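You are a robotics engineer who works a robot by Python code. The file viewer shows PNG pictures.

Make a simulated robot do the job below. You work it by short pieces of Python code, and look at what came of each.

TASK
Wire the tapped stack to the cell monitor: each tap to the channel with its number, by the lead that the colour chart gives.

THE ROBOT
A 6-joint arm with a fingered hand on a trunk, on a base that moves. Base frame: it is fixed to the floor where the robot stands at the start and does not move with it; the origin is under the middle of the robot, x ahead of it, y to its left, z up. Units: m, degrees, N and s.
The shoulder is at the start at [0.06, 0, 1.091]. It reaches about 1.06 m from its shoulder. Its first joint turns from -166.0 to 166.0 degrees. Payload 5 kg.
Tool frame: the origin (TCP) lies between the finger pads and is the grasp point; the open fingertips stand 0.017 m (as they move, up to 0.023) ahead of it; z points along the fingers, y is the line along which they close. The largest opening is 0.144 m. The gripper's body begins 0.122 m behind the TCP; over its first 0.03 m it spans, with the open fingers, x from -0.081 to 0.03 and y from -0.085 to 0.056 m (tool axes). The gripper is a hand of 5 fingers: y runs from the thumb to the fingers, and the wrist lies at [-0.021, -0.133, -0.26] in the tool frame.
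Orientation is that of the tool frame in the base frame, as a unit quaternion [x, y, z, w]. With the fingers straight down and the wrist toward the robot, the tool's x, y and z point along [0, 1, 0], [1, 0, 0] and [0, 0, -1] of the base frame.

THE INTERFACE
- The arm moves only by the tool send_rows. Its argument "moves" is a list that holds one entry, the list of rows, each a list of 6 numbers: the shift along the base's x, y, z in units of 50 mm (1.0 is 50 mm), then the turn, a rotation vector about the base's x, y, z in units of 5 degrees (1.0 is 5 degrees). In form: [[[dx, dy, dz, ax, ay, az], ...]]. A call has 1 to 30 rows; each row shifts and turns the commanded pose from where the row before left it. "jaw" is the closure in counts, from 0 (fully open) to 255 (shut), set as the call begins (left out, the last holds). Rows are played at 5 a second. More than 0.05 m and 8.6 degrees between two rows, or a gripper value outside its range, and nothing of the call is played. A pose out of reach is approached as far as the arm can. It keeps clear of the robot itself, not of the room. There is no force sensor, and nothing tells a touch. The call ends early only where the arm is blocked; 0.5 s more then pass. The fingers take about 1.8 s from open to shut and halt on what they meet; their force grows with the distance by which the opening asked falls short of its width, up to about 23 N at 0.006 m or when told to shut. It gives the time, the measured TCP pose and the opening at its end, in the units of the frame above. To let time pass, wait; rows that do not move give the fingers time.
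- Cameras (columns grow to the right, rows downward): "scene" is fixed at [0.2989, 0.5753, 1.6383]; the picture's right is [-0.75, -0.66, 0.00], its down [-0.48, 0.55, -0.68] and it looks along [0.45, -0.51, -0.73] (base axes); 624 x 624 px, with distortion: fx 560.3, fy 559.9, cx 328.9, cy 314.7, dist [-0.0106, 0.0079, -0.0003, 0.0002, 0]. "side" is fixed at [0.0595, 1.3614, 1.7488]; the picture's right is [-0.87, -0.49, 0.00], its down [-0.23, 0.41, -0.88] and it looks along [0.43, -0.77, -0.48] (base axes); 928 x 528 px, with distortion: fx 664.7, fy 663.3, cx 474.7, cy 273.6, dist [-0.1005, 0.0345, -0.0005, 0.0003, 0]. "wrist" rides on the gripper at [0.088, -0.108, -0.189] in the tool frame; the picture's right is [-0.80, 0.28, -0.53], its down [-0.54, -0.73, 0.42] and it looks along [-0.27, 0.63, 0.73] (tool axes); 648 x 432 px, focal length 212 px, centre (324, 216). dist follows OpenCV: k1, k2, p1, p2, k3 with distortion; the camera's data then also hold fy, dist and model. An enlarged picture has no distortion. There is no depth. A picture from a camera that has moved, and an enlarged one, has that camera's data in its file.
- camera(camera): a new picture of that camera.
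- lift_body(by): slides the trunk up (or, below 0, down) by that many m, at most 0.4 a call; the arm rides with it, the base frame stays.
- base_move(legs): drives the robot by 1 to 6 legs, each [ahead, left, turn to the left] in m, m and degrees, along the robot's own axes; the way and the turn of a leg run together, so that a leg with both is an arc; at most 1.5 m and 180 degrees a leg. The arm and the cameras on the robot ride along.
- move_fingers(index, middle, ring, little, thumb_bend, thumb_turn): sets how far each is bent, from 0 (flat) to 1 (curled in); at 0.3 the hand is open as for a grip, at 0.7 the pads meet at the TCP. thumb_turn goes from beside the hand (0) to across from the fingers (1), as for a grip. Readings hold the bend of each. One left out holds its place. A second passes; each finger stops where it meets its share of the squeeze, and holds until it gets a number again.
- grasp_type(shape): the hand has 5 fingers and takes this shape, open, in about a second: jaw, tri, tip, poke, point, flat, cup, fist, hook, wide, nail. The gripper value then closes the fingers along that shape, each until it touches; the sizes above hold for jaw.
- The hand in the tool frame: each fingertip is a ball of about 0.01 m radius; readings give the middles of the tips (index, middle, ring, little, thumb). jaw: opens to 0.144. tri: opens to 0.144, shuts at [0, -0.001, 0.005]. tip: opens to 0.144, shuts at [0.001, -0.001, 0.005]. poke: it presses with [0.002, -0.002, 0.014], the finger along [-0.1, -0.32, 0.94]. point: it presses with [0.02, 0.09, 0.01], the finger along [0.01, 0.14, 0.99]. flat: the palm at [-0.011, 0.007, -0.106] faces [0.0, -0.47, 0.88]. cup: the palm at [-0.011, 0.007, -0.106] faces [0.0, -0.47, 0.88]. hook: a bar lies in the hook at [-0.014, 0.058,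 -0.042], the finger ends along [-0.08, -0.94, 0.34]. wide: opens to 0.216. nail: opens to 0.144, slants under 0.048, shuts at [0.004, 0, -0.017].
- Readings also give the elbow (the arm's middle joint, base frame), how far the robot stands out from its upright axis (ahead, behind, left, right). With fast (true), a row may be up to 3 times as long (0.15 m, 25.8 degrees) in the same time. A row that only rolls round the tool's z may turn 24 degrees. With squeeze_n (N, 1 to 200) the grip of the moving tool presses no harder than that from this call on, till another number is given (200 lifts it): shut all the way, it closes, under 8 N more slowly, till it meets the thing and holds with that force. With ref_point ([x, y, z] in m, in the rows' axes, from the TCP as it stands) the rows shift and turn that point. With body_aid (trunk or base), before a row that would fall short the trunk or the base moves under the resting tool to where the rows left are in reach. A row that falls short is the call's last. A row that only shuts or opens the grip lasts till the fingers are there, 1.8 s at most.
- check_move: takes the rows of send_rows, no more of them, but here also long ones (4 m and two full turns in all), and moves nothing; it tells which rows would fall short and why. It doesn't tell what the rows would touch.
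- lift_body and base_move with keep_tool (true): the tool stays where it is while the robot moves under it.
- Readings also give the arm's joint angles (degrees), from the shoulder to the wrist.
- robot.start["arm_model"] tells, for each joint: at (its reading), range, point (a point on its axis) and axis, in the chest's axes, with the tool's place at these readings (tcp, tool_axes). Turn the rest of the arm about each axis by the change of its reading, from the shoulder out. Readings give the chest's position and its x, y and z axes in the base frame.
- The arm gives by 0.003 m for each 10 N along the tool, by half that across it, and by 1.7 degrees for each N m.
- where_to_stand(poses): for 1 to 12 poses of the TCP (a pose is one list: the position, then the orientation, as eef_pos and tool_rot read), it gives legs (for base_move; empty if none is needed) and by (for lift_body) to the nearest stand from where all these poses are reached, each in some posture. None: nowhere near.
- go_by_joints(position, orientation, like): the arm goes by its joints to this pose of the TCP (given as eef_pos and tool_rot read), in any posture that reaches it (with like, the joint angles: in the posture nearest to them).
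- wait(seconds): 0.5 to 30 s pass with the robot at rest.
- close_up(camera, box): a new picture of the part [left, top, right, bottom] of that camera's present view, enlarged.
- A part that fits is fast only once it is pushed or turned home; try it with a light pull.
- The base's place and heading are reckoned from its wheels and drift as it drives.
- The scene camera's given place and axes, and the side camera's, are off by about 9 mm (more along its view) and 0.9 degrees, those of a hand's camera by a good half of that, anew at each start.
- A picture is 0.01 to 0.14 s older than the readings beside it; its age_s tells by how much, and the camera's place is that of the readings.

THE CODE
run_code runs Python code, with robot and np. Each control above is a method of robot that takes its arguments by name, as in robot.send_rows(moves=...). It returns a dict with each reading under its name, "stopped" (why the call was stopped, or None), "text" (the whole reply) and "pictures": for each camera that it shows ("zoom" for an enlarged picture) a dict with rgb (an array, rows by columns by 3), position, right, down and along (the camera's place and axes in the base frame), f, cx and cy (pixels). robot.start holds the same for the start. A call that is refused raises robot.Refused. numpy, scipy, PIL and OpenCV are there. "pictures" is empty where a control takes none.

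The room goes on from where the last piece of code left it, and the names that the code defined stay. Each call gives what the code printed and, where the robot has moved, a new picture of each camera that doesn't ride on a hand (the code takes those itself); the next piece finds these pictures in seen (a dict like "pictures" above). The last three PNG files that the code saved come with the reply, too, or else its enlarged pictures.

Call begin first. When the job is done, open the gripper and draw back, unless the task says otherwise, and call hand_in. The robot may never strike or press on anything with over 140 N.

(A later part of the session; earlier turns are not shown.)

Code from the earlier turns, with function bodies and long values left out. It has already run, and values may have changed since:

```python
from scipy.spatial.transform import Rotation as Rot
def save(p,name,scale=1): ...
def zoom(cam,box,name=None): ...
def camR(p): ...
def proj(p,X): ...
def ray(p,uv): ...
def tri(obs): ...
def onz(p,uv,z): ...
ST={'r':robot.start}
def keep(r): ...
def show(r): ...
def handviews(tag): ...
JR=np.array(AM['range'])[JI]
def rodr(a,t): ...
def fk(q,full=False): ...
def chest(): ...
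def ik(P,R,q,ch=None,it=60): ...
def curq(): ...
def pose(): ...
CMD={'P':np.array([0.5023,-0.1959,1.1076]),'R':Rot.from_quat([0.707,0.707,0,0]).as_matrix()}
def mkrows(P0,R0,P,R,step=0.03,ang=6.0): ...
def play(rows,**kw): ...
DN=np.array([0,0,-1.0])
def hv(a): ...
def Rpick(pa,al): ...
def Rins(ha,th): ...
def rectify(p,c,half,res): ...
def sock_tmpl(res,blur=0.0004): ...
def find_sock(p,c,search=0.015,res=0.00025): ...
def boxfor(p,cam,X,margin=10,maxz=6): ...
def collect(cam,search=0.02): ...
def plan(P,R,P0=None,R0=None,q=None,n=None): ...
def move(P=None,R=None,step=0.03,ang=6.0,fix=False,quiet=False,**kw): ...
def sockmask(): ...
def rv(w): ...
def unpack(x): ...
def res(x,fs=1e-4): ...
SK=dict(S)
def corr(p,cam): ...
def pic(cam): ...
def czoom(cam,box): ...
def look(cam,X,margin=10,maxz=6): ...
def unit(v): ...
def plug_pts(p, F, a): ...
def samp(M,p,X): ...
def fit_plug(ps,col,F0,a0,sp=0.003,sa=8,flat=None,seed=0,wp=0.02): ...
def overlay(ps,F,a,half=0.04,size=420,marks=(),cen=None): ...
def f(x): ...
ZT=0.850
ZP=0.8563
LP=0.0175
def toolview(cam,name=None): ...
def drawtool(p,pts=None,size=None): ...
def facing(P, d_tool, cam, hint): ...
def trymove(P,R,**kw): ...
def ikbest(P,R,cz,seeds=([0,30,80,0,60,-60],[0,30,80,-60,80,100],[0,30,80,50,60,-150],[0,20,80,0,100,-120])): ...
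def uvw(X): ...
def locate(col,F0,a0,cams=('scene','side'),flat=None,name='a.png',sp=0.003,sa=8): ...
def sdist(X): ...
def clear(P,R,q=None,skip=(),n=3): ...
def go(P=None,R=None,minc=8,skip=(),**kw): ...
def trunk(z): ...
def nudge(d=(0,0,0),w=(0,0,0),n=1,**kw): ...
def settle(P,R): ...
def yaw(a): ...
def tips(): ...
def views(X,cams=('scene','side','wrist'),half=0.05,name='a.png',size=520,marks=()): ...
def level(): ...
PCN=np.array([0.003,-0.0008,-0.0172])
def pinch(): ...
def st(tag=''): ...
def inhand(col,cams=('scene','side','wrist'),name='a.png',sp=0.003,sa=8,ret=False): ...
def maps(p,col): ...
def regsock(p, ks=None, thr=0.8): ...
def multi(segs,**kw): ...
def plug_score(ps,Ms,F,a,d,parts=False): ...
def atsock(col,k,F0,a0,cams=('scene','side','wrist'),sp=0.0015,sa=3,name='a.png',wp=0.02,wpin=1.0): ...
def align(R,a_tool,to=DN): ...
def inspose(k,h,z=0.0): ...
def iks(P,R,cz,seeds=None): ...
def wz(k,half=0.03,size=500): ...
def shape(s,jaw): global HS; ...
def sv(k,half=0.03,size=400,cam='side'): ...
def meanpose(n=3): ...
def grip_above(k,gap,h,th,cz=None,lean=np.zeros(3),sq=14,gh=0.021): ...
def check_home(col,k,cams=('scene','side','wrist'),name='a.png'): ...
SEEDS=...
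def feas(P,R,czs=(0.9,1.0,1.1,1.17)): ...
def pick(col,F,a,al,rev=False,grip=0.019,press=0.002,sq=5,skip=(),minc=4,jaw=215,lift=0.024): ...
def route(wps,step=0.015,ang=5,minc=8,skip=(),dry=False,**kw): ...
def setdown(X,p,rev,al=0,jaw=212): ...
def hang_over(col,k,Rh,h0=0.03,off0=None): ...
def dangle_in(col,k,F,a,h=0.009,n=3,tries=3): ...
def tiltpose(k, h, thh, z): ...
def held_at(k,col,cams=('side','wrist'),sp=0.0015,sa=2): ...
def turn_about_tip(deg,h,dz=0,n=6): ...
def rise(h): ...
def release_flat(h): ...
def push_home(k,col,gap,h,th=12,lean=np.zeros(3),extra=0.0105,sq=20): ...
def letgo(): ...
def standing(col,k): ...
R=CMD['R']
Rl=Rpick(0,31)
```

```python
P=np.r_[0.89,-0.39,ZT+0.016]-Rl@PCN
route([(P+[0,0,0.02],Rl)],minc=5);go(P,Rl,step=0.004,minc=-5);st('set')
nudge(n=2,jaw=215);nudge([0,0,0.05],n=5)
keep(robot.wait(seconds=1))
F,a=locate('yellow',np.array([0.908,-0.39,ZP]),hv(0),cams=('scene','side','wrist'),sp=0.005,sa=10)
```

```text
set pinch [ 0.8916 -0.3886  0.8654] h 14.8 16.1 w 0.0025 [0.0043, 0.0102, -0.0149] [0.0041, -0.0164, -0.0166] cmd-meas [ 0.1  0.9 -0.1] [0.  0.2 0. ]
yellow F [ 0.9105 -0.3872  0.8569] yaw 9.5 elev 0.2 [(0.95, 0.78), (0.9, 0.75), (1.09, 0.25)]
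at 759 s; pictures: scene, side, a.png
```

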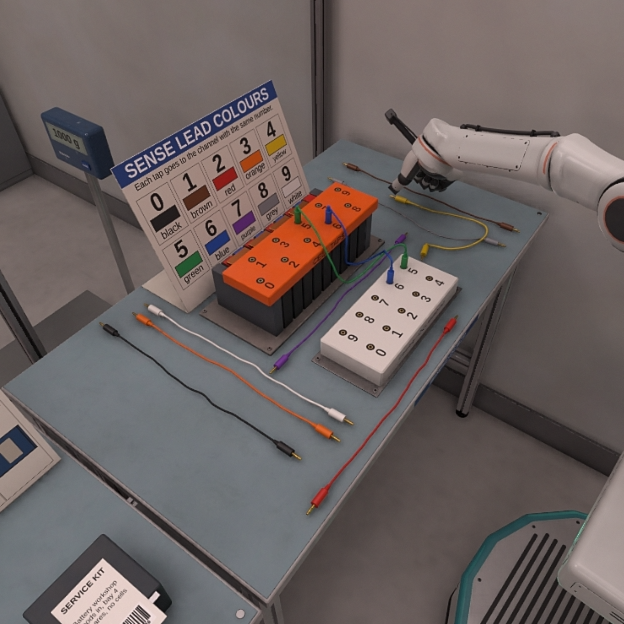

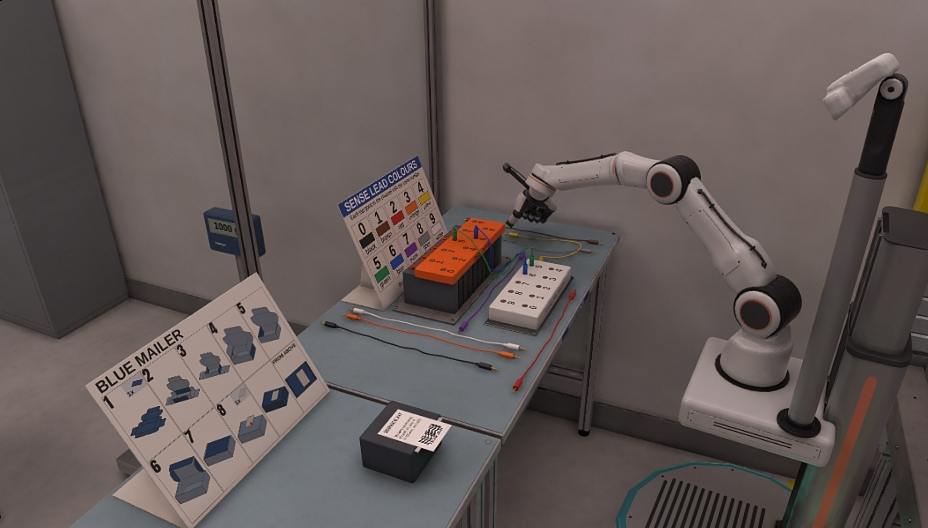

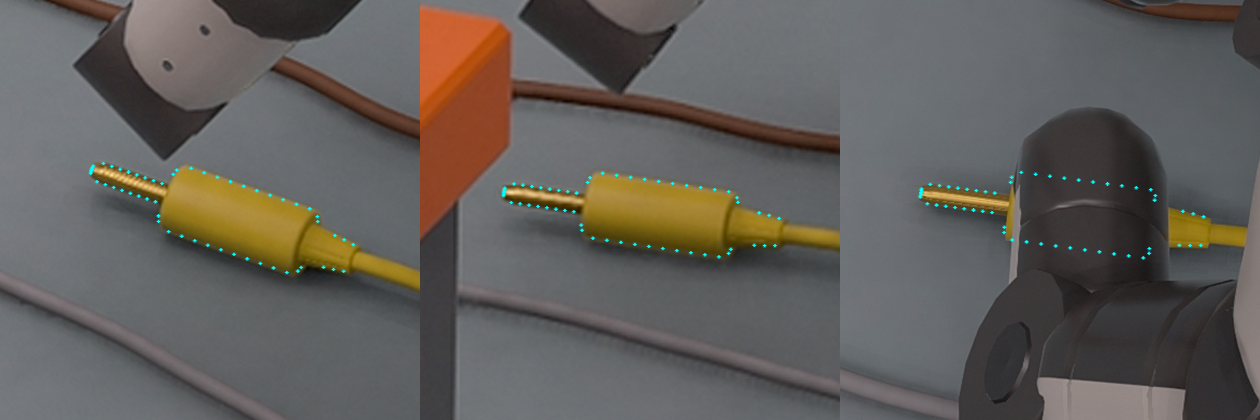

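```python
FY,aY=F,a
def simroute(wps,P0=None,R0=None,q=None,cz=None,skip=(),verbose=True):
    if P0 is None: P0,R0=CMD['P'],CMD['R']
    c,C=chest();cz=c[2] if cz is None else cz
    if q is None: q=curq()
    good=True
    for w in wps:
        if np.isscalar(w):
            for z in np.linspace(cz,w,5)[1:]: q,ok=ik(P0,R0,q,(np.r_[c[:2],z],C),100)
            cz=w;good&=ok
            if verbose: print('trunk',w,q.round(),ok)
            continue
        P,R=w;P=np.array(P,float);R=R0 if R is None else R
        wv=Rot.from_matrix(R@R0.T).as_rotvec();n=int(max(2,np.linalg.norm(P-P0)/0.02,np.degrees(np.linalg.norm(wv))/4));mx=0;oks=True;m5=999;cl=(999,)
        for t in np.linspace(0,1,n+1)[1:]:
            Pt=P0+t*(P-P0);Rt=rv(wv*t)@R0;q2,ok=ik(Pt,Rt,q,(np.r_[c[:2],cz],C),80);mx=max(mx,np.abs(q2-q).max());q=q2;oks&=ok and q[1]>-24;m5=min(m5,abs(q[4]));cl=min(cl,clear(Pt,Rt,None,skip)[0])
        good&=oks and mx<22
        if verbose: print(P.round(3),q.round(),oks,'step %.0f minJ5 %.0f'%(mx,m5),cl)
        P0,R0=P,R
    return good
print(JR)
for p,al in ((0,95),(10,100),(15,105)):
    print('==',p,al)
    simroute([([0.82,-0.38,1.05],Rpick(0,55)),([0.76,-0.36,1.2],Rpick(-10,80)),([0.76,-0.35,1.35],Rpick(-10,al)),([0.76,-0.33,1.51],Rpick(-10,al)),([0.86,-0.02,1.51],Rpick(p,al)),([0.86,-0.02,1.42],Rpick(p,al)),([0.82,-0.02,1.33],Rpick(p,70)),([0.80,-0.02,1.27],Rpick(20,20)),([0.78,-0.05,1.25],Rpick(80,0)),([0.78,-0.08,1.25],Rins(-35,30)),0.92,([0.72,-0.12,1.02],Rins(-35,50))])
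```

```text
[[-164.  164.]
 [ -84.  118.]
 [   2.  147.]
 [-164.  164.]
 [-164.  164.]
 [-172.  172.]]
== 0 95
[ 0.82 -0.38  1.05] [ 22.  18.  98. -86.  21. 151.] True step 8 minJ5 21 (71, 'tIP', 'table')
[ 0.76 -0.36  1.2 ] [  19.    2.  111. -123.   37.  172.] False step 9 minJ5 22 (142, 'tIP', 'lid')
[ 0.76 -0.35  1.35] [  18.   -1.  103. -127.   39.  172.] False step 2 minJ5 37 (203, 'iPIP', 'wall')
[ 0.76 -0.33  1.51] [ 14.   1.  78. -91.  39. 160.] False step 6 minJ5 37 (214, 'iPIP', 'wall')
[ 0.86 -0.02  1.51] [ -17.   17.   59. -102.   65.  151.] True step 3 minJ5 41 (250, 'iPIP', 'wall')
[ 0.86 -0.02  1.42] [ -17.   13.   77. -112.   64.  168.] True step 5 minJ5 64 (332, 'lPIP', 'T6')
[ 0.82 -0.02  1.33] [-19.   8.  80. -90.  70. 136.] True step 5 minJ5 65 (297, 'lPIP', 'T6')
[ 0.8  -0.02  1.27] [-11.  32.  30. -71. 113.  42.] True step 9 minJ5 70 (268, 'itip', 'T6')
[ 0.78 -0.05  1.25] [  0.  26.  39. -34.  94. -19.] True step 5 minJ5 92 (248, 'itip', 'T6')
[ 0.78 -0.08  1.25] [  9.  16.  57.   1.  79. -98.] True step 5 minJ5 76 (249, 'itip', 'T6')
trunk 0.92 [   9.   32.   19.  -12.  105. -100.] True
[ 0.72 -0.12  1.02] [  11.   -8.  113.   40.   28. -126.] True step 22 minJ5 28 (81, 'itip', 'M6')
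== 10 100
[ 0.82 -0.38  1.05] [ 22.  18.  98. -86.  21. 151.] True step 8 minJ5 21 (71, 'tIP', 'table')
[ 0.76 -0.36  1.2 ] [  19.    2.  111. -123.   37.  172.] False step 9 minJ5 22 (142, 'tIP', 'lid')
[ 0.76 -0.35  1.35] [  18.   -0.  105. -137.   43.  172.] False step 2 minJ5 38 (203, 'iPIP', 'wall')
[ 0.76 -0.33  1.51] [  14.    1.   82. -103.   39.  172.] False step 4 minJ5 38 (214, 'iPIP', 'wall')
[ 0.86 -0.02  1.51] [ -13.   10.   71. -104.   47.  169.] False step 2 minJ5 39 (249, 'iPIP', 'wall')
[ 0.86 -0.02  1.42] [ -13.    8.   86. -120.   49.  172.] False step 4 minJ5 47 (319, 'lMCP', 'T6')
[ 0.82 -0.02  1.33] [-14.   2.  86. -81.  54. 136.] False step 8 minJ5 48 (293, 'lPIP', 'T6')
[ 0.8  -0.02  1.27] [-11.  32.  30. -71. 113.  42.] True step 10 minJ5 56 (268, 'itip', 'T6')
[ 0.78 -0.05  1.25] [  0.  26.  39. -34.  94. -19.] True step 5 minJ5 92 (248, 'itip', 'T6')
[ 0.78 -0.08  1.25] [  9.  16.  57.   1.  79. -98.] True step 5 minJ5 76 (249, 'itip', 'T6')
trunk 0.92 [   9.   32.   19.  -12.  105. -100.] True
[ 0.72 -0.12  1.02] [  11.   -8.  113.   40.   28. -126.] True step 22 minJ5 28 (81, 'itip', 'M6')
== 15 105
[ 0.82 -0.38  1.05] [ 22.  18.  98. -86.  21. 151.] True step 8 minJ5 21 (71, 'tIP', 'table')
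[ 0.76 -0.36  1.2 ] [  19.    2.  111. -123.   37.  172.] False step 9 minJ5 22 (142, 'tIP', 'lid')
[ 0.76 -0.35  1.35] [  19.    1.  107. -146.   49.  172.] False step 4 minJ5 38 (203, 'iPIP', 'wall')
[ 0.76 -0.33  1.51] [  15.    1.   85. -115.   40.  172.] False step 4 minJ5 40 (214, 'iPIP', 'wall')
[ 0.86 -0.02  1.51] [ -10.    8.   76. -113.   39.  172.] False step 2 minJ5 39 (248, 'iPIP', 'wall')
[ 0.86 -0.02  1.42] [  -9.    6.   91. -132.   44.  172.] False step 5 minJ5 40 (306, 'lMCP', 'T6')
[ 0.82 -0.02  1.33] [-11.   0.  89. -75.  45. 133.] False step 10 minJ5 38 (291, 'lPIP', 'T6')
[ 0.8  -0.02  1.27] [-11.  32.  30. -71. 113.  42.] True step 10 minJ5 48 (268, 'itip', 'T6')
[ 0.78 -0.05  1.25] [  0.  26.  39. -34.  94. -19.] True step 5 minJ5 92 (248, 'itip', 'T6')
[ 0.78 -0.08  1.25] [  9.  16.  57.   1.  79. -98.] True step 5 minJ5 76 (249, 'itip', 'T6')
trunk 0.92 [   9.   32.   19.  -12.  105. -100.] True
[ 0.72 -0.12  1.02] [  11.   -8.  113.   40.   28. -126.] True step 22 minJ5 28 (81, 'itip', 'M6')
at 759 s; pictures: none, as the robot has not moved
```

```python
for p,al in ((60,100),(70,100),(60,110)):
    print('==',p,al)
    simroute([([0.86,-0.37,1.0],Rpick(25,25)),([0.82,-0.35,1.10],Rpick(60,30)),([0.78,-0.33,1.22],Rpick(p,75)),([0.76,-0.32,1.33],Rpick(p,al)),([0.76,-0.30,1.51],Rpick(p,al)),([0.86,-0.02,1.51],Rpick(p,al)),([0.86,-0.02,1.42],Rpick(p,al)),([0.82,-0.02,1.33],Rpick(p,70)),([0.79,-0.04,1.25],Rpick(90,20)),([0.77,-0.08,1.2],Rins(-45,20)),0.92,([0.74,-0.10,1.12],Rins(-35,35)),0.75,([0.72,-0.12,1.0],Rins(-35,50))])
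```

```text
== 60 100
[ 0.86 -0.37  1.  ] [ 24.  34.  68. -25.  42.  47.] True step 10 minJ5 40 (70, 'tIP', 'table')
[ 0.82 -0.35  1.1 ] [ 35.  35.  54.  14.  66. -22.] True step 10 minJ5 42 (110, 'tIP', 'lid')
[ 0.78 -0.33  1.22] [ 46.  29.  69.  59.  78. -35.] True step 5 minJ5 67 (100, 'wrist', 'wall')
[ 0.76 -0.32  1.33] [ 46.  25.  76.  79.  83. -33.] True step 4 minJ5 79 (100, 'wrist', 'wall')
[ 0.76 -0.3   1.51] [45. 27. 47. 70. 77. -2.] True step 5 minJ5 77 (118, 'wrist', 'wall')
[ 0.86 -0.02  1.51] [14. 16. 63. 78. 41.  3.] True step 3 minJ5 41 (155, 'wrist', 'wall')
[ 0.86 -0.02  1.42] [ 14.  13.  79.  95.  44. -20.] True step 6 minJ5 42 (306, 'lMCP', 'T6')
[ 0.82 -0.02  1.33] [15.  7. 80. 50. 46. -1.] True step 7 minJ5 44 (274, 'lPIP', 'T6')
[ 0.79 -0.04  1.25] [ 11.  28.  39.  -5.  93. -29.] True step 4 minJ5 50 (248, 'itip', 'T6')
[ 0.77 -0.08  1.2 ] [  9.  17.  61.  -2.  78. -84.] True step 4 minJ5 78 (205, 'itip', 'T6')
trunk 0.92 [  9.  26.  35. -11.  98. -87.] True
[ 0.74 -0.1   1.12] [  11.    3.   82.   10.   62. -103.] True step 17 minJ5 62 (156, 'itip', 'T6')
trunk 0.75 [  11.   20.   34.   -9.   98. -102.] True
[ 0.72 -0.12  1.  ] [  11.   -7.   92.   14.   48. -108.] True step 16 minJ5 48 (62, 'itip', 'M6')
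== 70 100
[ 0.86 -0.37  1.  ] [ 24.  34.  68. -25.  42.  47.] True step 10 minJ5 40 (70, 'tIP', 'table')
[ 0.82 -0.35  1.1 ] [ 35.  35.  54.  14.  66. -22.] True step 10 minJ5 42 (110, 'tIP', 'lid')
[ 0.78 -0.33  1.22] [ 46.  40.  53.  51.  93. -37.] True step 4 minJ5 69 (58, 'wrist', 'wall')
[ 0.76 -0.32  1.33] [ 47.  34.  62.  71.  95. -30.] True step 4 minJ5 94 (57, 'wrist', 'wall')
[ 0.76 -0.3   1.51] [45. 50. 10. 64. 89. 10.] False step 17 minJ5 89 (75, 'wrist', 'wall')
[ 0.86 -0.02  1.51] [ 25. 118.   2.  53. 111. 172.] False step 157 minJ5 76 (112, 'wrist', 'wall')
[ 0.86 -0.02  1.42] [ 25. 118.   2.  60. 100. 172.] False step 6 minJ5 100 (305, 'lMCP', 'T6')
[ 0.82 -0.02  1.33] [ 24. 118.   2.  58. 101. 172.] False step 2 minJ5 99 (271, 'lPIP', 'T6')
[ 0.79 -0.04  1.25] [ 22. 118.   2.  51. 105. 172.] False step 1 minJ5 101 (248, 'itip', 'T6')
[ 0.77 -0.08  1.2 ] [ 25. 118.   2.  48. 112. 172.] False step 1 minJ5 105 (205, 'itip', 'T6')
trunk 0.92 [ 25. 118.   2.  48. 112. 172.] False
[ 0.74 -0.1   1.12] [ 28. 118.   2.  48. 112. 172.] False step 1 minJ5 112 (156, 'itip', 'T6')
trunk 0.75 [ 28. 118.   2.  49. 112. 172.] False
[ 0.72 -0.12  1.  ] [ 31. 118.   2.  49. 111. 172.] False step 1 minJ5 111 (62, 'itip', 'M6')
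== 60 110
[ 0.86 -0.37  1.  ] [ 24.  34.  68. -25.  42.  47.] True step 10 minJ5 40 (70, 'tIP', 'table')
[ 0.82 -0.35  1.1 ] [ 35.  35.  54.  14.  66. -22.] True step 10 minJ5 42 (110, 'tIP', 'lid')
[ 0.78 -0.33  1.22] [ 46.  29.  69.  59.  78. -35.] True step 5 minJ5 67 (100, 'wrist', 'wall')
[ 0.76 -0.32  1.33] [ 45.  25.  81.  88.  86. -37.] True step 4 minJ5 79 (99, 'wrist', 'wall')
[ 0.76 -0.3   1.51] [43. 23. 59. 83. 74. -8.] True step 4 minJ5 74 (130, 'wrist', 'wall')
[ 0.86 -0.02  1.51] [ 12.  15.  70. 101.  40. -14.] True step 3 minJ5 40 (167, 'wrist', 'wall')
[ 0.86 -0.02  1.42] [ 12.  14.  84. 114.  48. -34.] True step 6 minJ5 42 (286, 'ulnar', 'T6')
[ 0.82 -0.02  1.33] [15.  7. 80. 50. 46. -1.] True step 7 minJ5 44 (274, 'lPIP', 'T6')
[ 0.79 -0.04  1.25] [ 11.  28.  39.  -5.  93. -29.] True step 4 minJ5 50 (248, 'itip', 'T6')
[ 0.77 -0.08  1.2 ] [  9.  17.  61.  -2.  78. -84.] True step 4 minJ5 78 (205, 'itip', 'T6')
trunk 0.92 [  9.  26.  35. -11.  98. -87.] True
[ 0.74 -0.1   1.12] [  11.    3.   82.   10.   62. -103.] True step 17 minJ5 62 (156, 'itip', 'T6')
trunk 0.75 [  11.   20.   34.   -9.   98. -102.] True
[ 0.72 -0.12  1.  ] [  11.   -7.   92.   14.   48. -108.] True step 16 minJ5 48 (62, 'itip', 'M6')
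at 759 s; pictures: none, as the robot has not moved
```

```python
pick('yellow',FY,aY,31,grip=0.02)
```

```text
clear [(88, 'cam', 'lid'), (101, 'wrist', 'lid')]
down pinch [ 0.8914 -0.3936  0.8617] h 11.2 12.3 w 0.0241 [0.0045, 0.0218, -0.0163] [0.0041, -0.023, -0.0181] cmd-meas [-1.8  1.4 -1. ] [0.4 0.1 0.3]
shut pinch [ 0.8911 -0.3906  0.8622] h 11.1 13.4 w 0.0125 [0.0044, 0.0156, -0.0149] [0.0037, -0.0193, -0.0182] cmd-meas [-1.6 -0.4 -2.2] [0.2 0.2 0.2]
up pinch [ 0.8912 -0.3901  0.8838] h 33.4 34.2 w 0.005 [0.0049, 0.0112, -0.0148] [0.0028, -0.0169, -0.0173] cmd-meas [-1.8  0.1 -0.3] [0.4 0.2 0.2]
inhand F [16.9 -3.2 -1.8] theta 58.3 side -4.0 grip at -18.6 off [ 2.7 -0.9 -4.5] w 0.005 [(0.99, 0.24), (0.76, 0.21), (0.9, 0.65)]
at 767 s; pictures: scene, side, a.png
```

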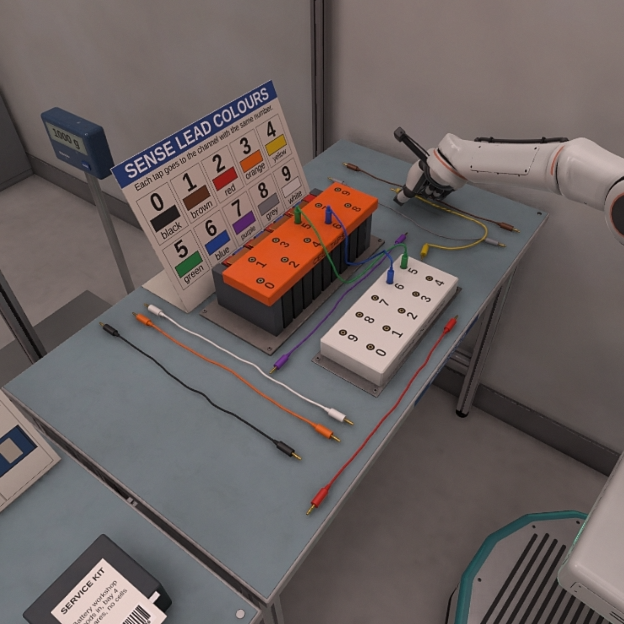

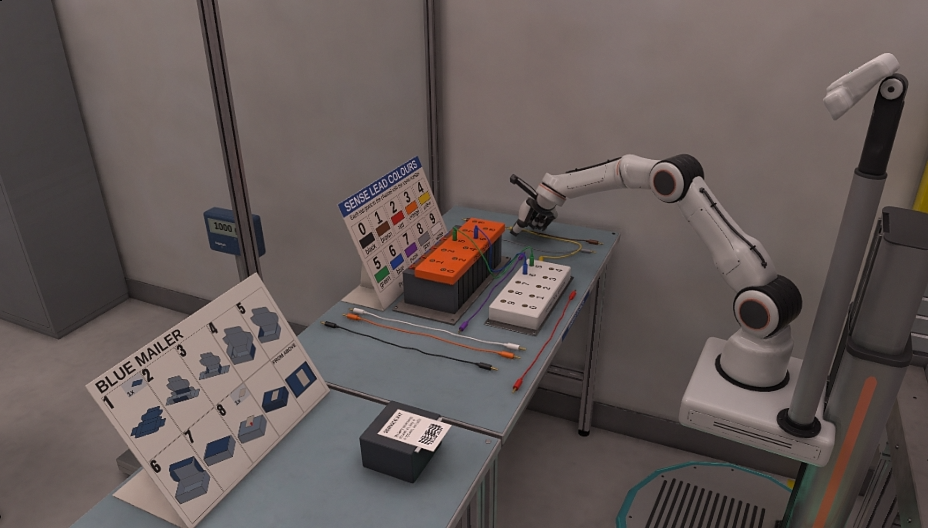

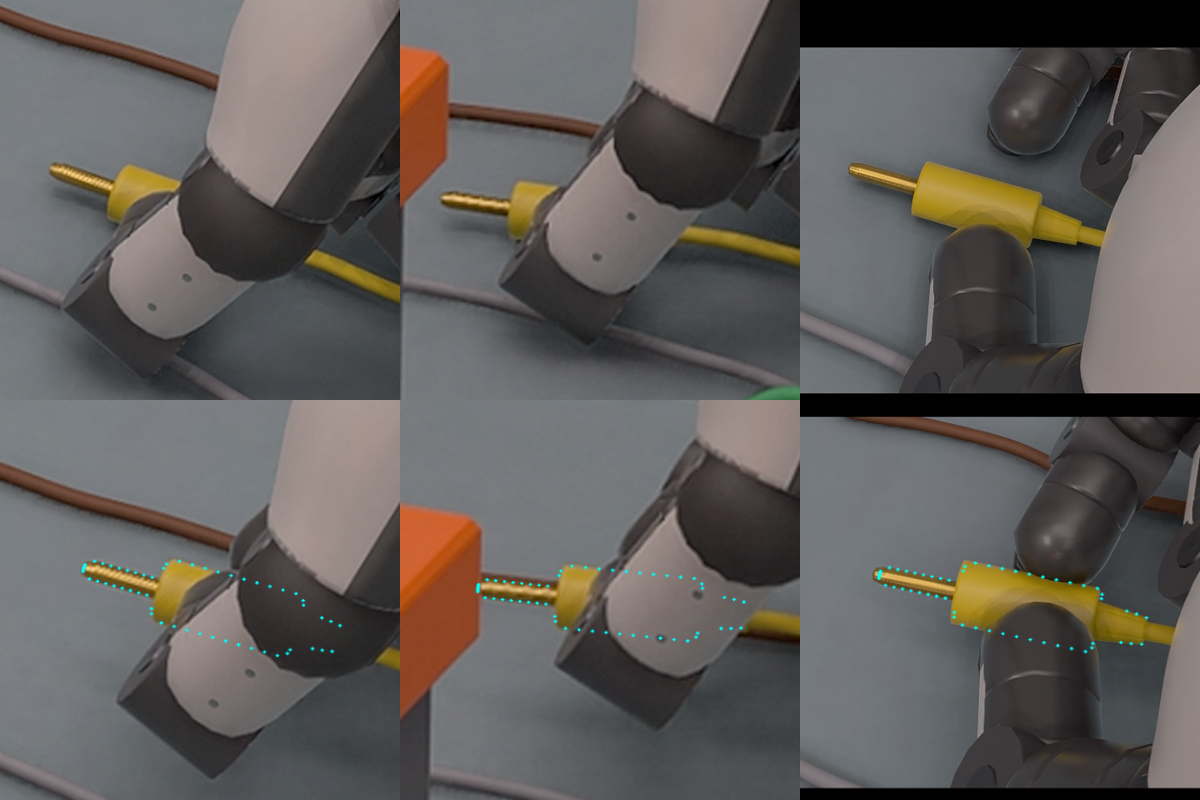

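```python
RU=Rpick(58,108)
W=[([0.86,-0.37,0.97],Rpick(28,28)),([0.82,-0.33,1.04],Rpick(55,35)),([0.79,-0.31,1.14],Rpick(58,75)),([0.76,-0.29,1.25],RU),([0.75,-0.28,1.36],RU)]
route(W,dry=True)
route(W,step=0.012,ang=4)
keep(robot.wait(seconds=1));st()
inhand('yellow')
```

```text
[ 0.86 -0.37  0.97] [ 26.  34.  73. -15.  33.  43.] (55, 'tIP', 'table')
[ 0.82 -0.33  1.04] [ 34.  29.  72.  28.  50. -22.] (100, 'tIP', 'lid')
[ 0.79 -0.31  1.14] [ 43.  28.  82.  68.  71. -46.] (123, 'arm', 'wall')
[ 0.76 -0.29  1.25] [ 42.  24.  93.  92.  87. -50.] (125, 'arm', 'wall')
[ 0.75 -0.28  1.36] [ 42.  17.  88.  90.  80. -35.] (162, 'arm', 'wall')
 pinch [ 0.7402 -0.2928  1.3597] h 510.4 509.1 w 0.0039 [0.0049, 0.0112, -0.0148] [0.0045, -0.0174, -0.0179] cmd-meas [-1.9  0.  -0.3] [-0.  -0.1  0.1]
inhand F [16.7 -2.8 -1.6] theta 58.7 side -4.9 grip at -17.8 off [ 3.2 -1.8 -5.5] w 0.0039 [(0.33, 0.47), (0.83, 0.6), (1.06, 0.67)]
at 780 s; pictures: scene, side, a.png
```

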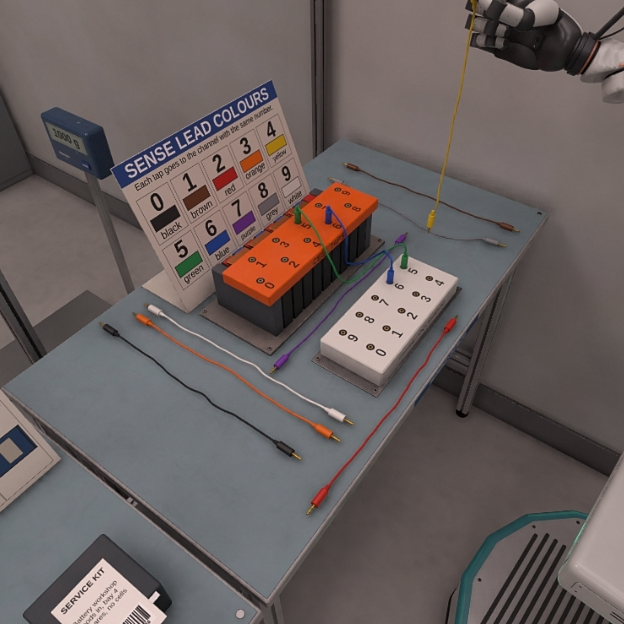

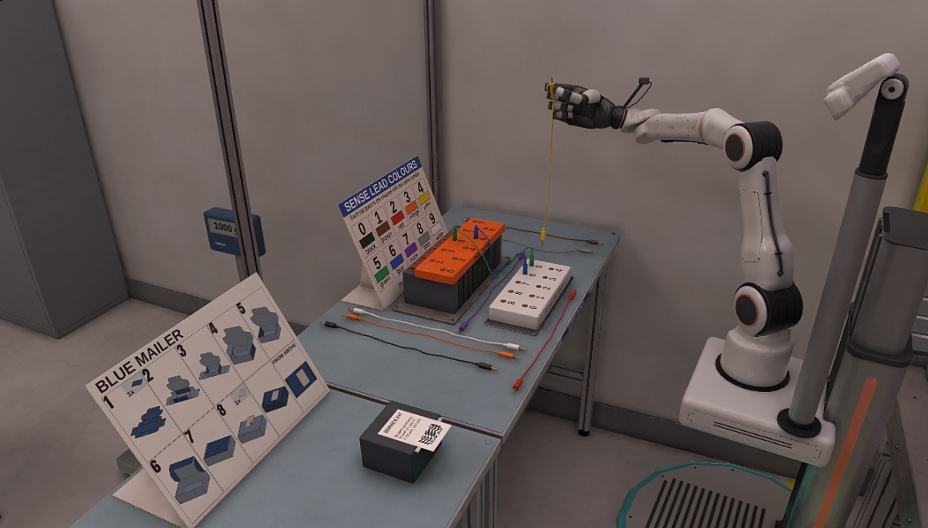

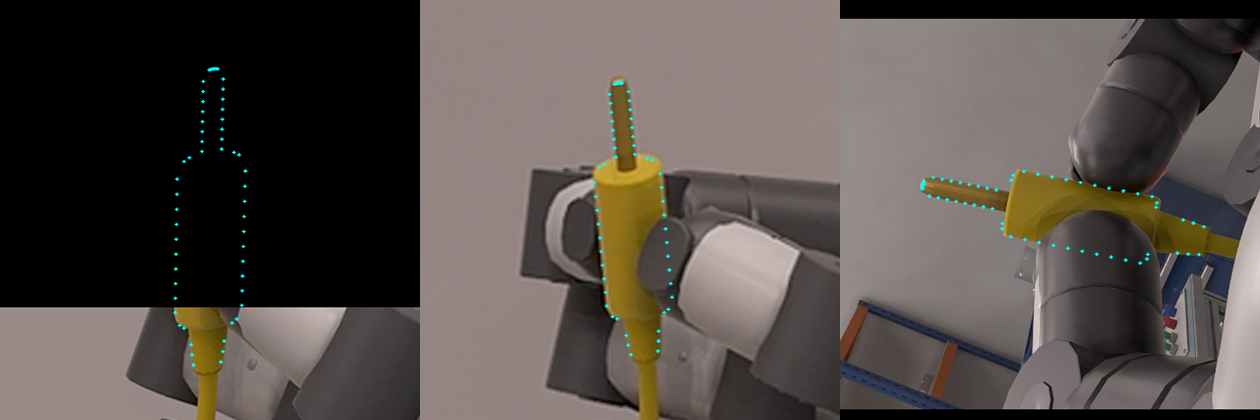

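```python
keep(robot.wait(seconds=3))
P,R=pose();F0=pinch()+[-0.005,-0.008,-0.447+LP]
F,a=locate('yellow',F0,DN,sp=0.008,sa=3)
F,a=locate('yellow',F,a,sp=0.002,sa=2)
OFFU=F+LP*a-CMD['P'];print(OFFU)
```

```text
yellow F [ 0.7344 -0.2902  0.9418] yaw -76.9 elev -86.6 [(0.69, 0.99), (0.11, 0.07)]
yellow F [ 0.7368 -0.2863  0.9344] yaw -73.9 elev -87.5 [(0.01, 0.05), (0.72, 0.91)]
[-0.013  -0.007  -0.4431]
at 789 s; pictures: scene, side, a.png
```

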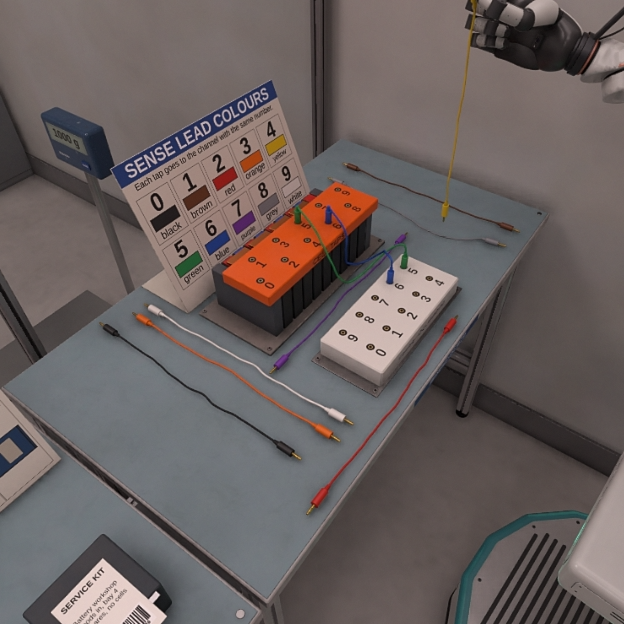

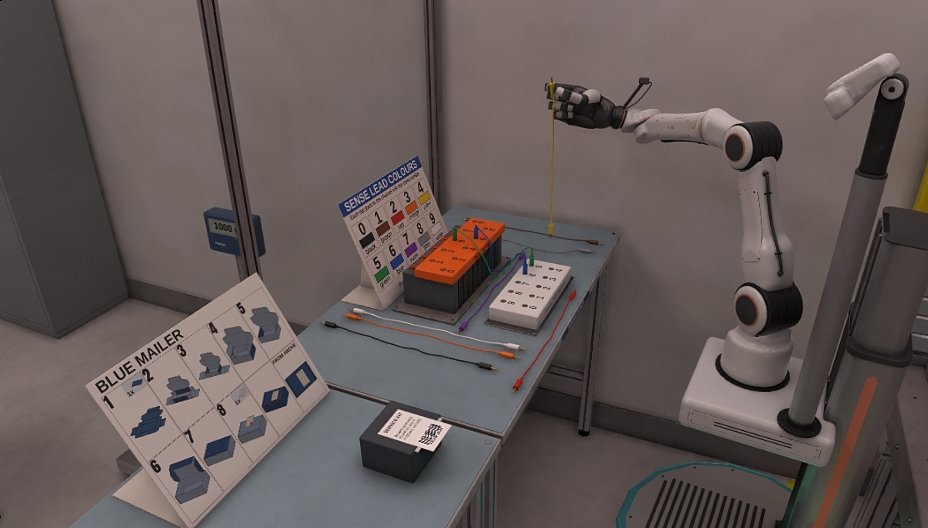

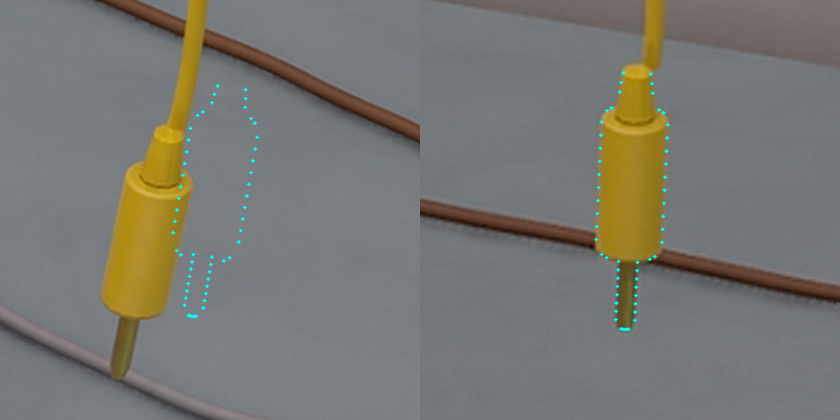

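```python
def smooth(P,n=20,**kw):
    P=np.array(P,float);d=P-CMD['P']
    route([(P,None)],dry=True)
    t=np.linspace(0,1,n+1);s=t-np.sin(2*np.pi*t)/(2*np.pi)
    r=play([list(map(float,np.r_[d*x/0.05,0,0,0])) for x in np.diff(s)],**kw);CMD['P']=P;return r
OFFU=np.array([-0.013,-0.015,-0.445])
smooth([0.75,-0.28,1.52],12)
smooth(SK['T4']-OFFU+[0,0,0.095],25)
smooth(SK['T4']-OFFU+[0,0,0.04],10)
ims=[]
for t in (0.5,5,5,5):
    keep(robot.wait(seconds=t))
    row=[]
    for i in range(4): row.append(overlay([look('scene',[SK['T4']+[0,0,0.1],SK['T4']],15)],None,None,0.06,300,[SK['T4']+[0,0,0.04]],SK['T4']+[0,0,0.05]))
    ims.append(np.hstack(row))
save(np.vstack(ims),'a.png');st()
```

```text
[ 0.75 -0.28  1.52] [42. 18. 64. 82. 71. -7.] (170, 'arm', 'wall')
[ 0.8738 -0.0037  1.5175] [10. 17. 66. 98. 34. -9.] (196, 'arm', 'wall')
[ 0.8738 -0.0037  1.4625] [ 10.  15.  76. 109.  38. -25.] (329, 'ulnar', 'T6')
 pinch [ 0.8622 -0.0179  1.4616] h 612.1 611.1 w 0.0049 [0.0047, 0.0117, -0.0165] [0.0041, -0.0154, -0.0179] cmd-meas [ 0.6  0.2 -0.2] [-0.  -0.1  0.1]
at 820 s; pictures: scene, side, a.png
```

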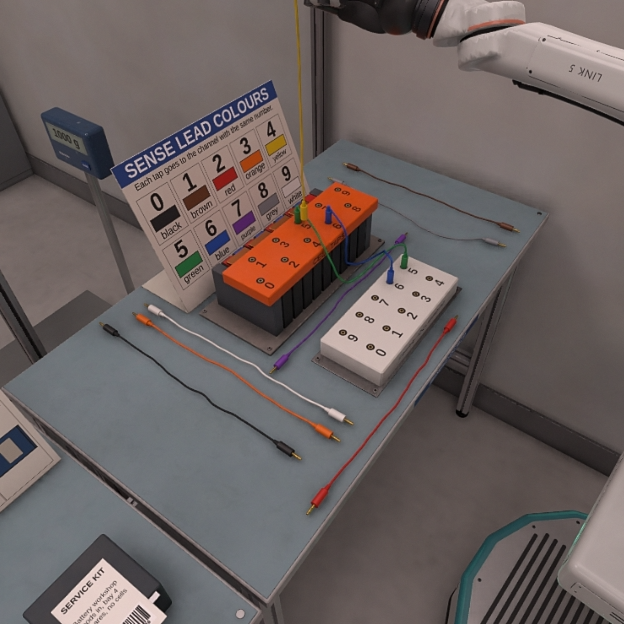

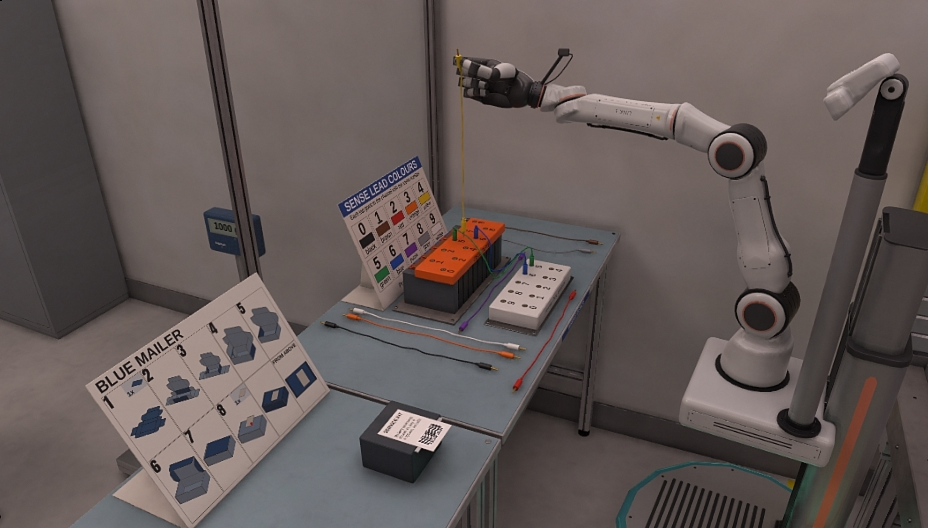

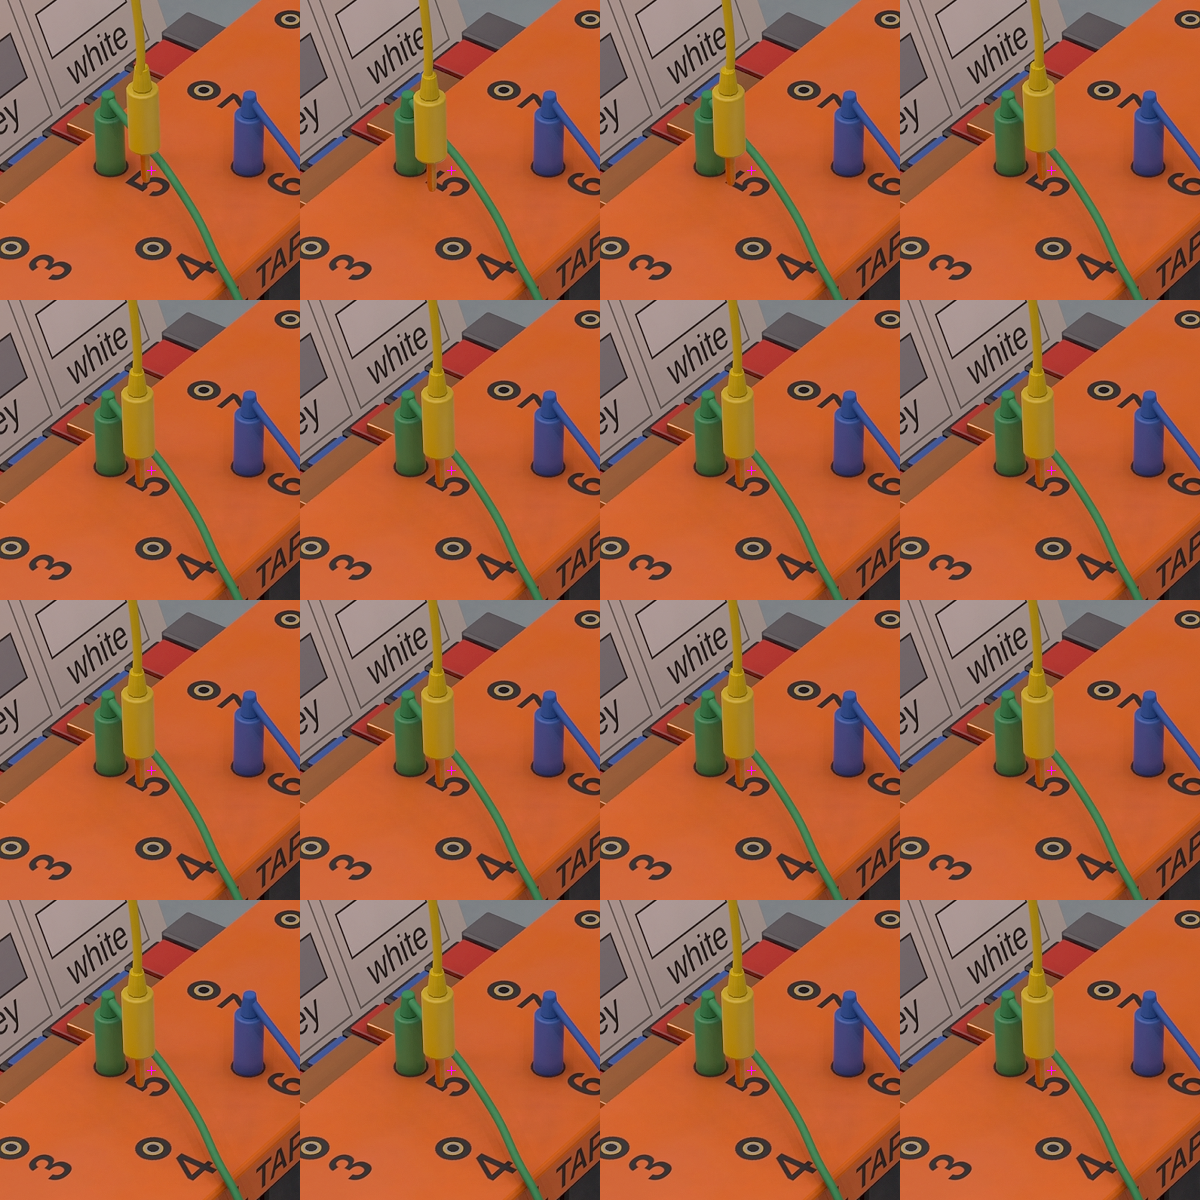

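```python
def dangle_in(col,k,F,a,h=0.009,n=3,tries=3,cams=('scene','side'),w=4):
    cs=[F+LP*a-CMD['P']];ims=[]
    for t in range(tries):
        for it in range(n if t==0 else 1):
            c=np.mean(cs[1:] if len(cs)>1 else cs,0);e=SK[k]+[0,0,h]-c-CMD['P']
            if t==0 and it==0: multi([([e[0],e[1],0.008],7),([0,0,e[2]-0.008],8)])
            else: multi([([0,0,0.012],3),([e[0],e[1],0.002],6),([0,0,e[2]-0.014],6)])
            keep(robot.wait(seconds=w));F,a=atsock(col,k,SK[k]+[0,0,h+LP],a,sp=0.002,sa=2,cams=cams);cs.append(F+LP*a-CMD['P'])
        ims=[ST['im']];c=np.mean(cs[1:],0);e=SK[k]+[0,0,h]-c-CMD['P']
        multi([([e[0],e[1],0],1),([0,0,-h-0.011],14)]);keep(robot.wait(seconds=0.8))
        F,a=atsock(col,k,SK[k]+[0,0,LP-0.002],DN,sp=0.002,sa=5,wpin=0.3,cams=cams);ims.append(ST['im']);save(np.vstack(ims),'a.png')
        d=F+LP*a-SK[k]
        if d[2]<-0.002 and np.linalg.norm(d[:2])<0.002: print('IN',c);return F,a
        print('missed');nudge([0,0,0.03],n=8);keep(robot.wait(seconds=4));a=DN
    raise RuntimeError('not in')
C2=('scene','side')
F,a=atsock('yellow','T4',SK['T4']+[0,0.004,0.038+LP],DN,sp=0.005,sa=3,wp=0.005,cams=C2);F,a=atsock('yellow','T4',F,a,sp=0.002,sa=2,cams=C2)
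FB,aB=F,a
```

```text
T4 tip-socket [ 2.01  5.74 32.86] tilt [-2.3  3.8] [(0.16, 0.79), (0.64, 0.56)] []
T4 tip-socket [ 2.05  5.68 32.68] tilt [-2.4  4. ] [(0.18, 0.79), (0.64, 0.59)] []
at 820 s; pictures: a.png
```

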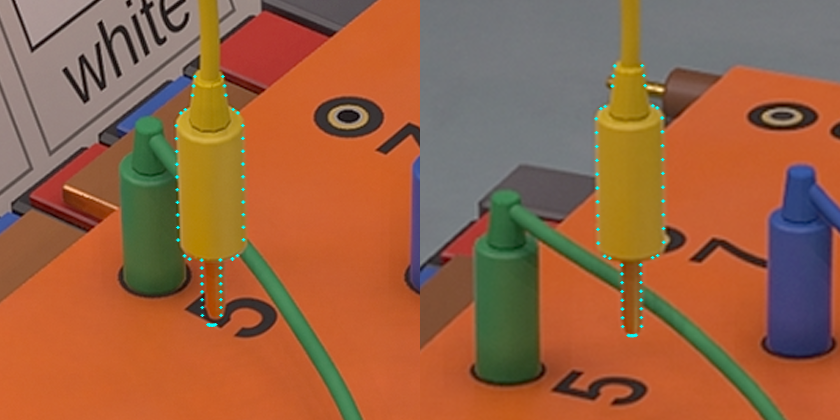

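```python
for sa in (0.1,0.5,1,3):
    F,a=atsock('yellow','T4',FB,DN,sp=0.002,sa=sa,cams=C2,name='a.png' if sa==0.1 else None)
save(overlay(ST['ps'],None,None,0.035,700,cen=FB+[0,0,0.01]),'b.png')
print([ (p['f'],p['rgb'].shape) for p in ST['ps']])
```

```text
T4 tip-socket [ 3.93  2.57 32.37] tilt [-0. -0.] [(0.15, 0.79), (0.47, 0.6)] []
T4 tip-socket [ 3.9   2.55 32.43] tilt [ 0.  -0.2] [(0.18, 0.78), (0.46, 0.6)] []
T4 tip-socket [ 3.89  2.56 32.44] tilt [ 0.1 -0.3] [(0.17, 0.79), (0.47, 0.6)] []
T4 tip-socket [ 2.19  5.57 32.77] tilt [-2.2  3.8] [(0.17, 0.8), (0.61, 0.59)] []
[(3356.1, (624, 624, 3)), (3941.1, (525, 928, 3))]
at 820 s; pictures: a.png, b.png
```

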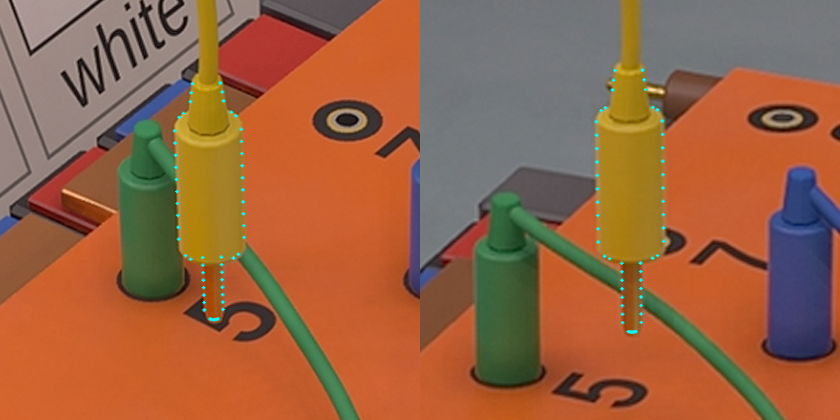

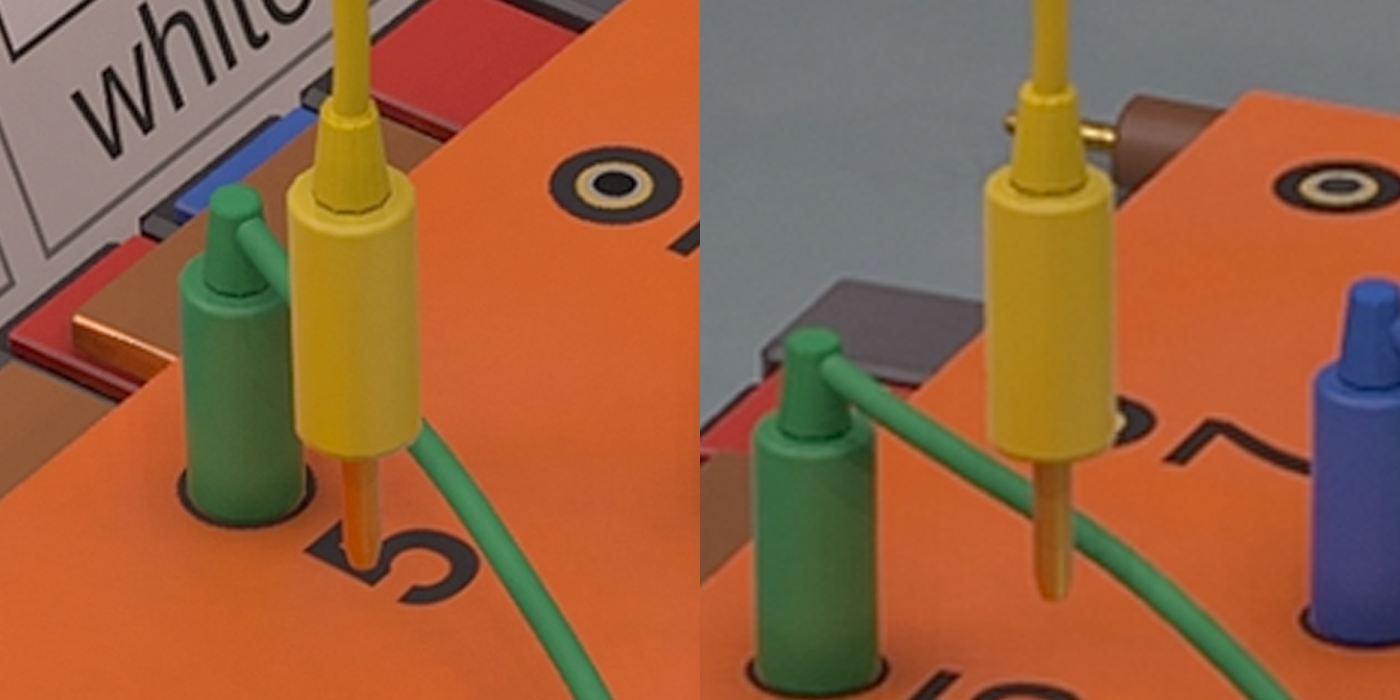

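```python
def dangle_in(col,k,F,a,h=0.009,n=3,tries=3,cams=('scene','side'),w=4,wpin=0.3):
    cs=[F+LP*a-CMD['P']];ims=[]
    for t in range(tries):
        for it in range(n if t==0 else 1):
            c=np.mean(cs[1:] if len(cs)>1 else cs,0);e=SK[k]+[0,0,h]-c-CMD['P']
            if t==0 and it==0: multi([([e[0],e[1],0.008],7),([0,0,e[2]-0.008],8)])
            else: multi([([0,0,0.012],3),([e[0],e[1],0.002],6),([0,0,e[2]-0.014],6)])
            keep(robot.wait(seconds=w));F,a=atsock(col,k,SK[k]+[0,0,h+LP],DN,sp=0.002,sa=0.3,cams=cams,wpin=wpin);cs.append(F+LP*a-CMD['P'])
        ims=[ST['im']];c=np.mean(cs[1:],0);e=SK[k]+[0,0,h]-c-CMD['P']
        multi([([e[0],e[1],0],1),([0,0,-h-0.011],14)]);keep(robot.wait(seconds=0.8))
        F,a=atsock(col,k,SK[k]+[0,0,LP-0.002],DN,sp=0.002,sa=5,wpin=0.3,cams=cams);ims.append(ST['im']);save(np.vstack(ims),'a.png')
        d=F+LP*a-SK[k]
        if d[2]<-0.002 and np.linalg.norm(d[:2])<0.0025: print('IN',c);return F,a
        print('missed')
        if t==tries-1: break
        nudge([0,0,0.03],n=8);keep(robot.wait(seconds=4));a=DN
    raise RuntimeError('not in')
FB,aB=atsock('yellow','T4',FB,DN,sp=0.002,sa=0.3,cams=C2,wpin=0.3)
dangle_in('yellow','T4',FB,aB,tries=1)
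```

```text
T4 tip-socket [ 3.67  3.05 32.77] tilt [0.1 0. ] [(0.12, 0.81), (0.45, 0.61)] []
T4 tip-socket [ 2.68 -1.13  8.53] tilt [-0.2 -0.1] [(0.66, 0.66), (0.54, 0.47)] []
T4 tip-socket [ 1.85 -0.53  7.31] tilt [-0.1  0. ] [(0.67, 0.67), (0.55, 0.46)] []
T4 tip-socket [0.07 0.83 8.4 ] tilt [-0.1  0. ] [(0.63, 0.69), (0.51, 0.48)] []
T4 tip-socket [ 0.18 -0.33 -3.33] tilt [-0.5  3.1] [(0.24, 0.7), (0.47, 0.44)] []
IN [-0.0057 -0.0131 -0.4537]
at 846 s; pictures: scene, side, a.png
```

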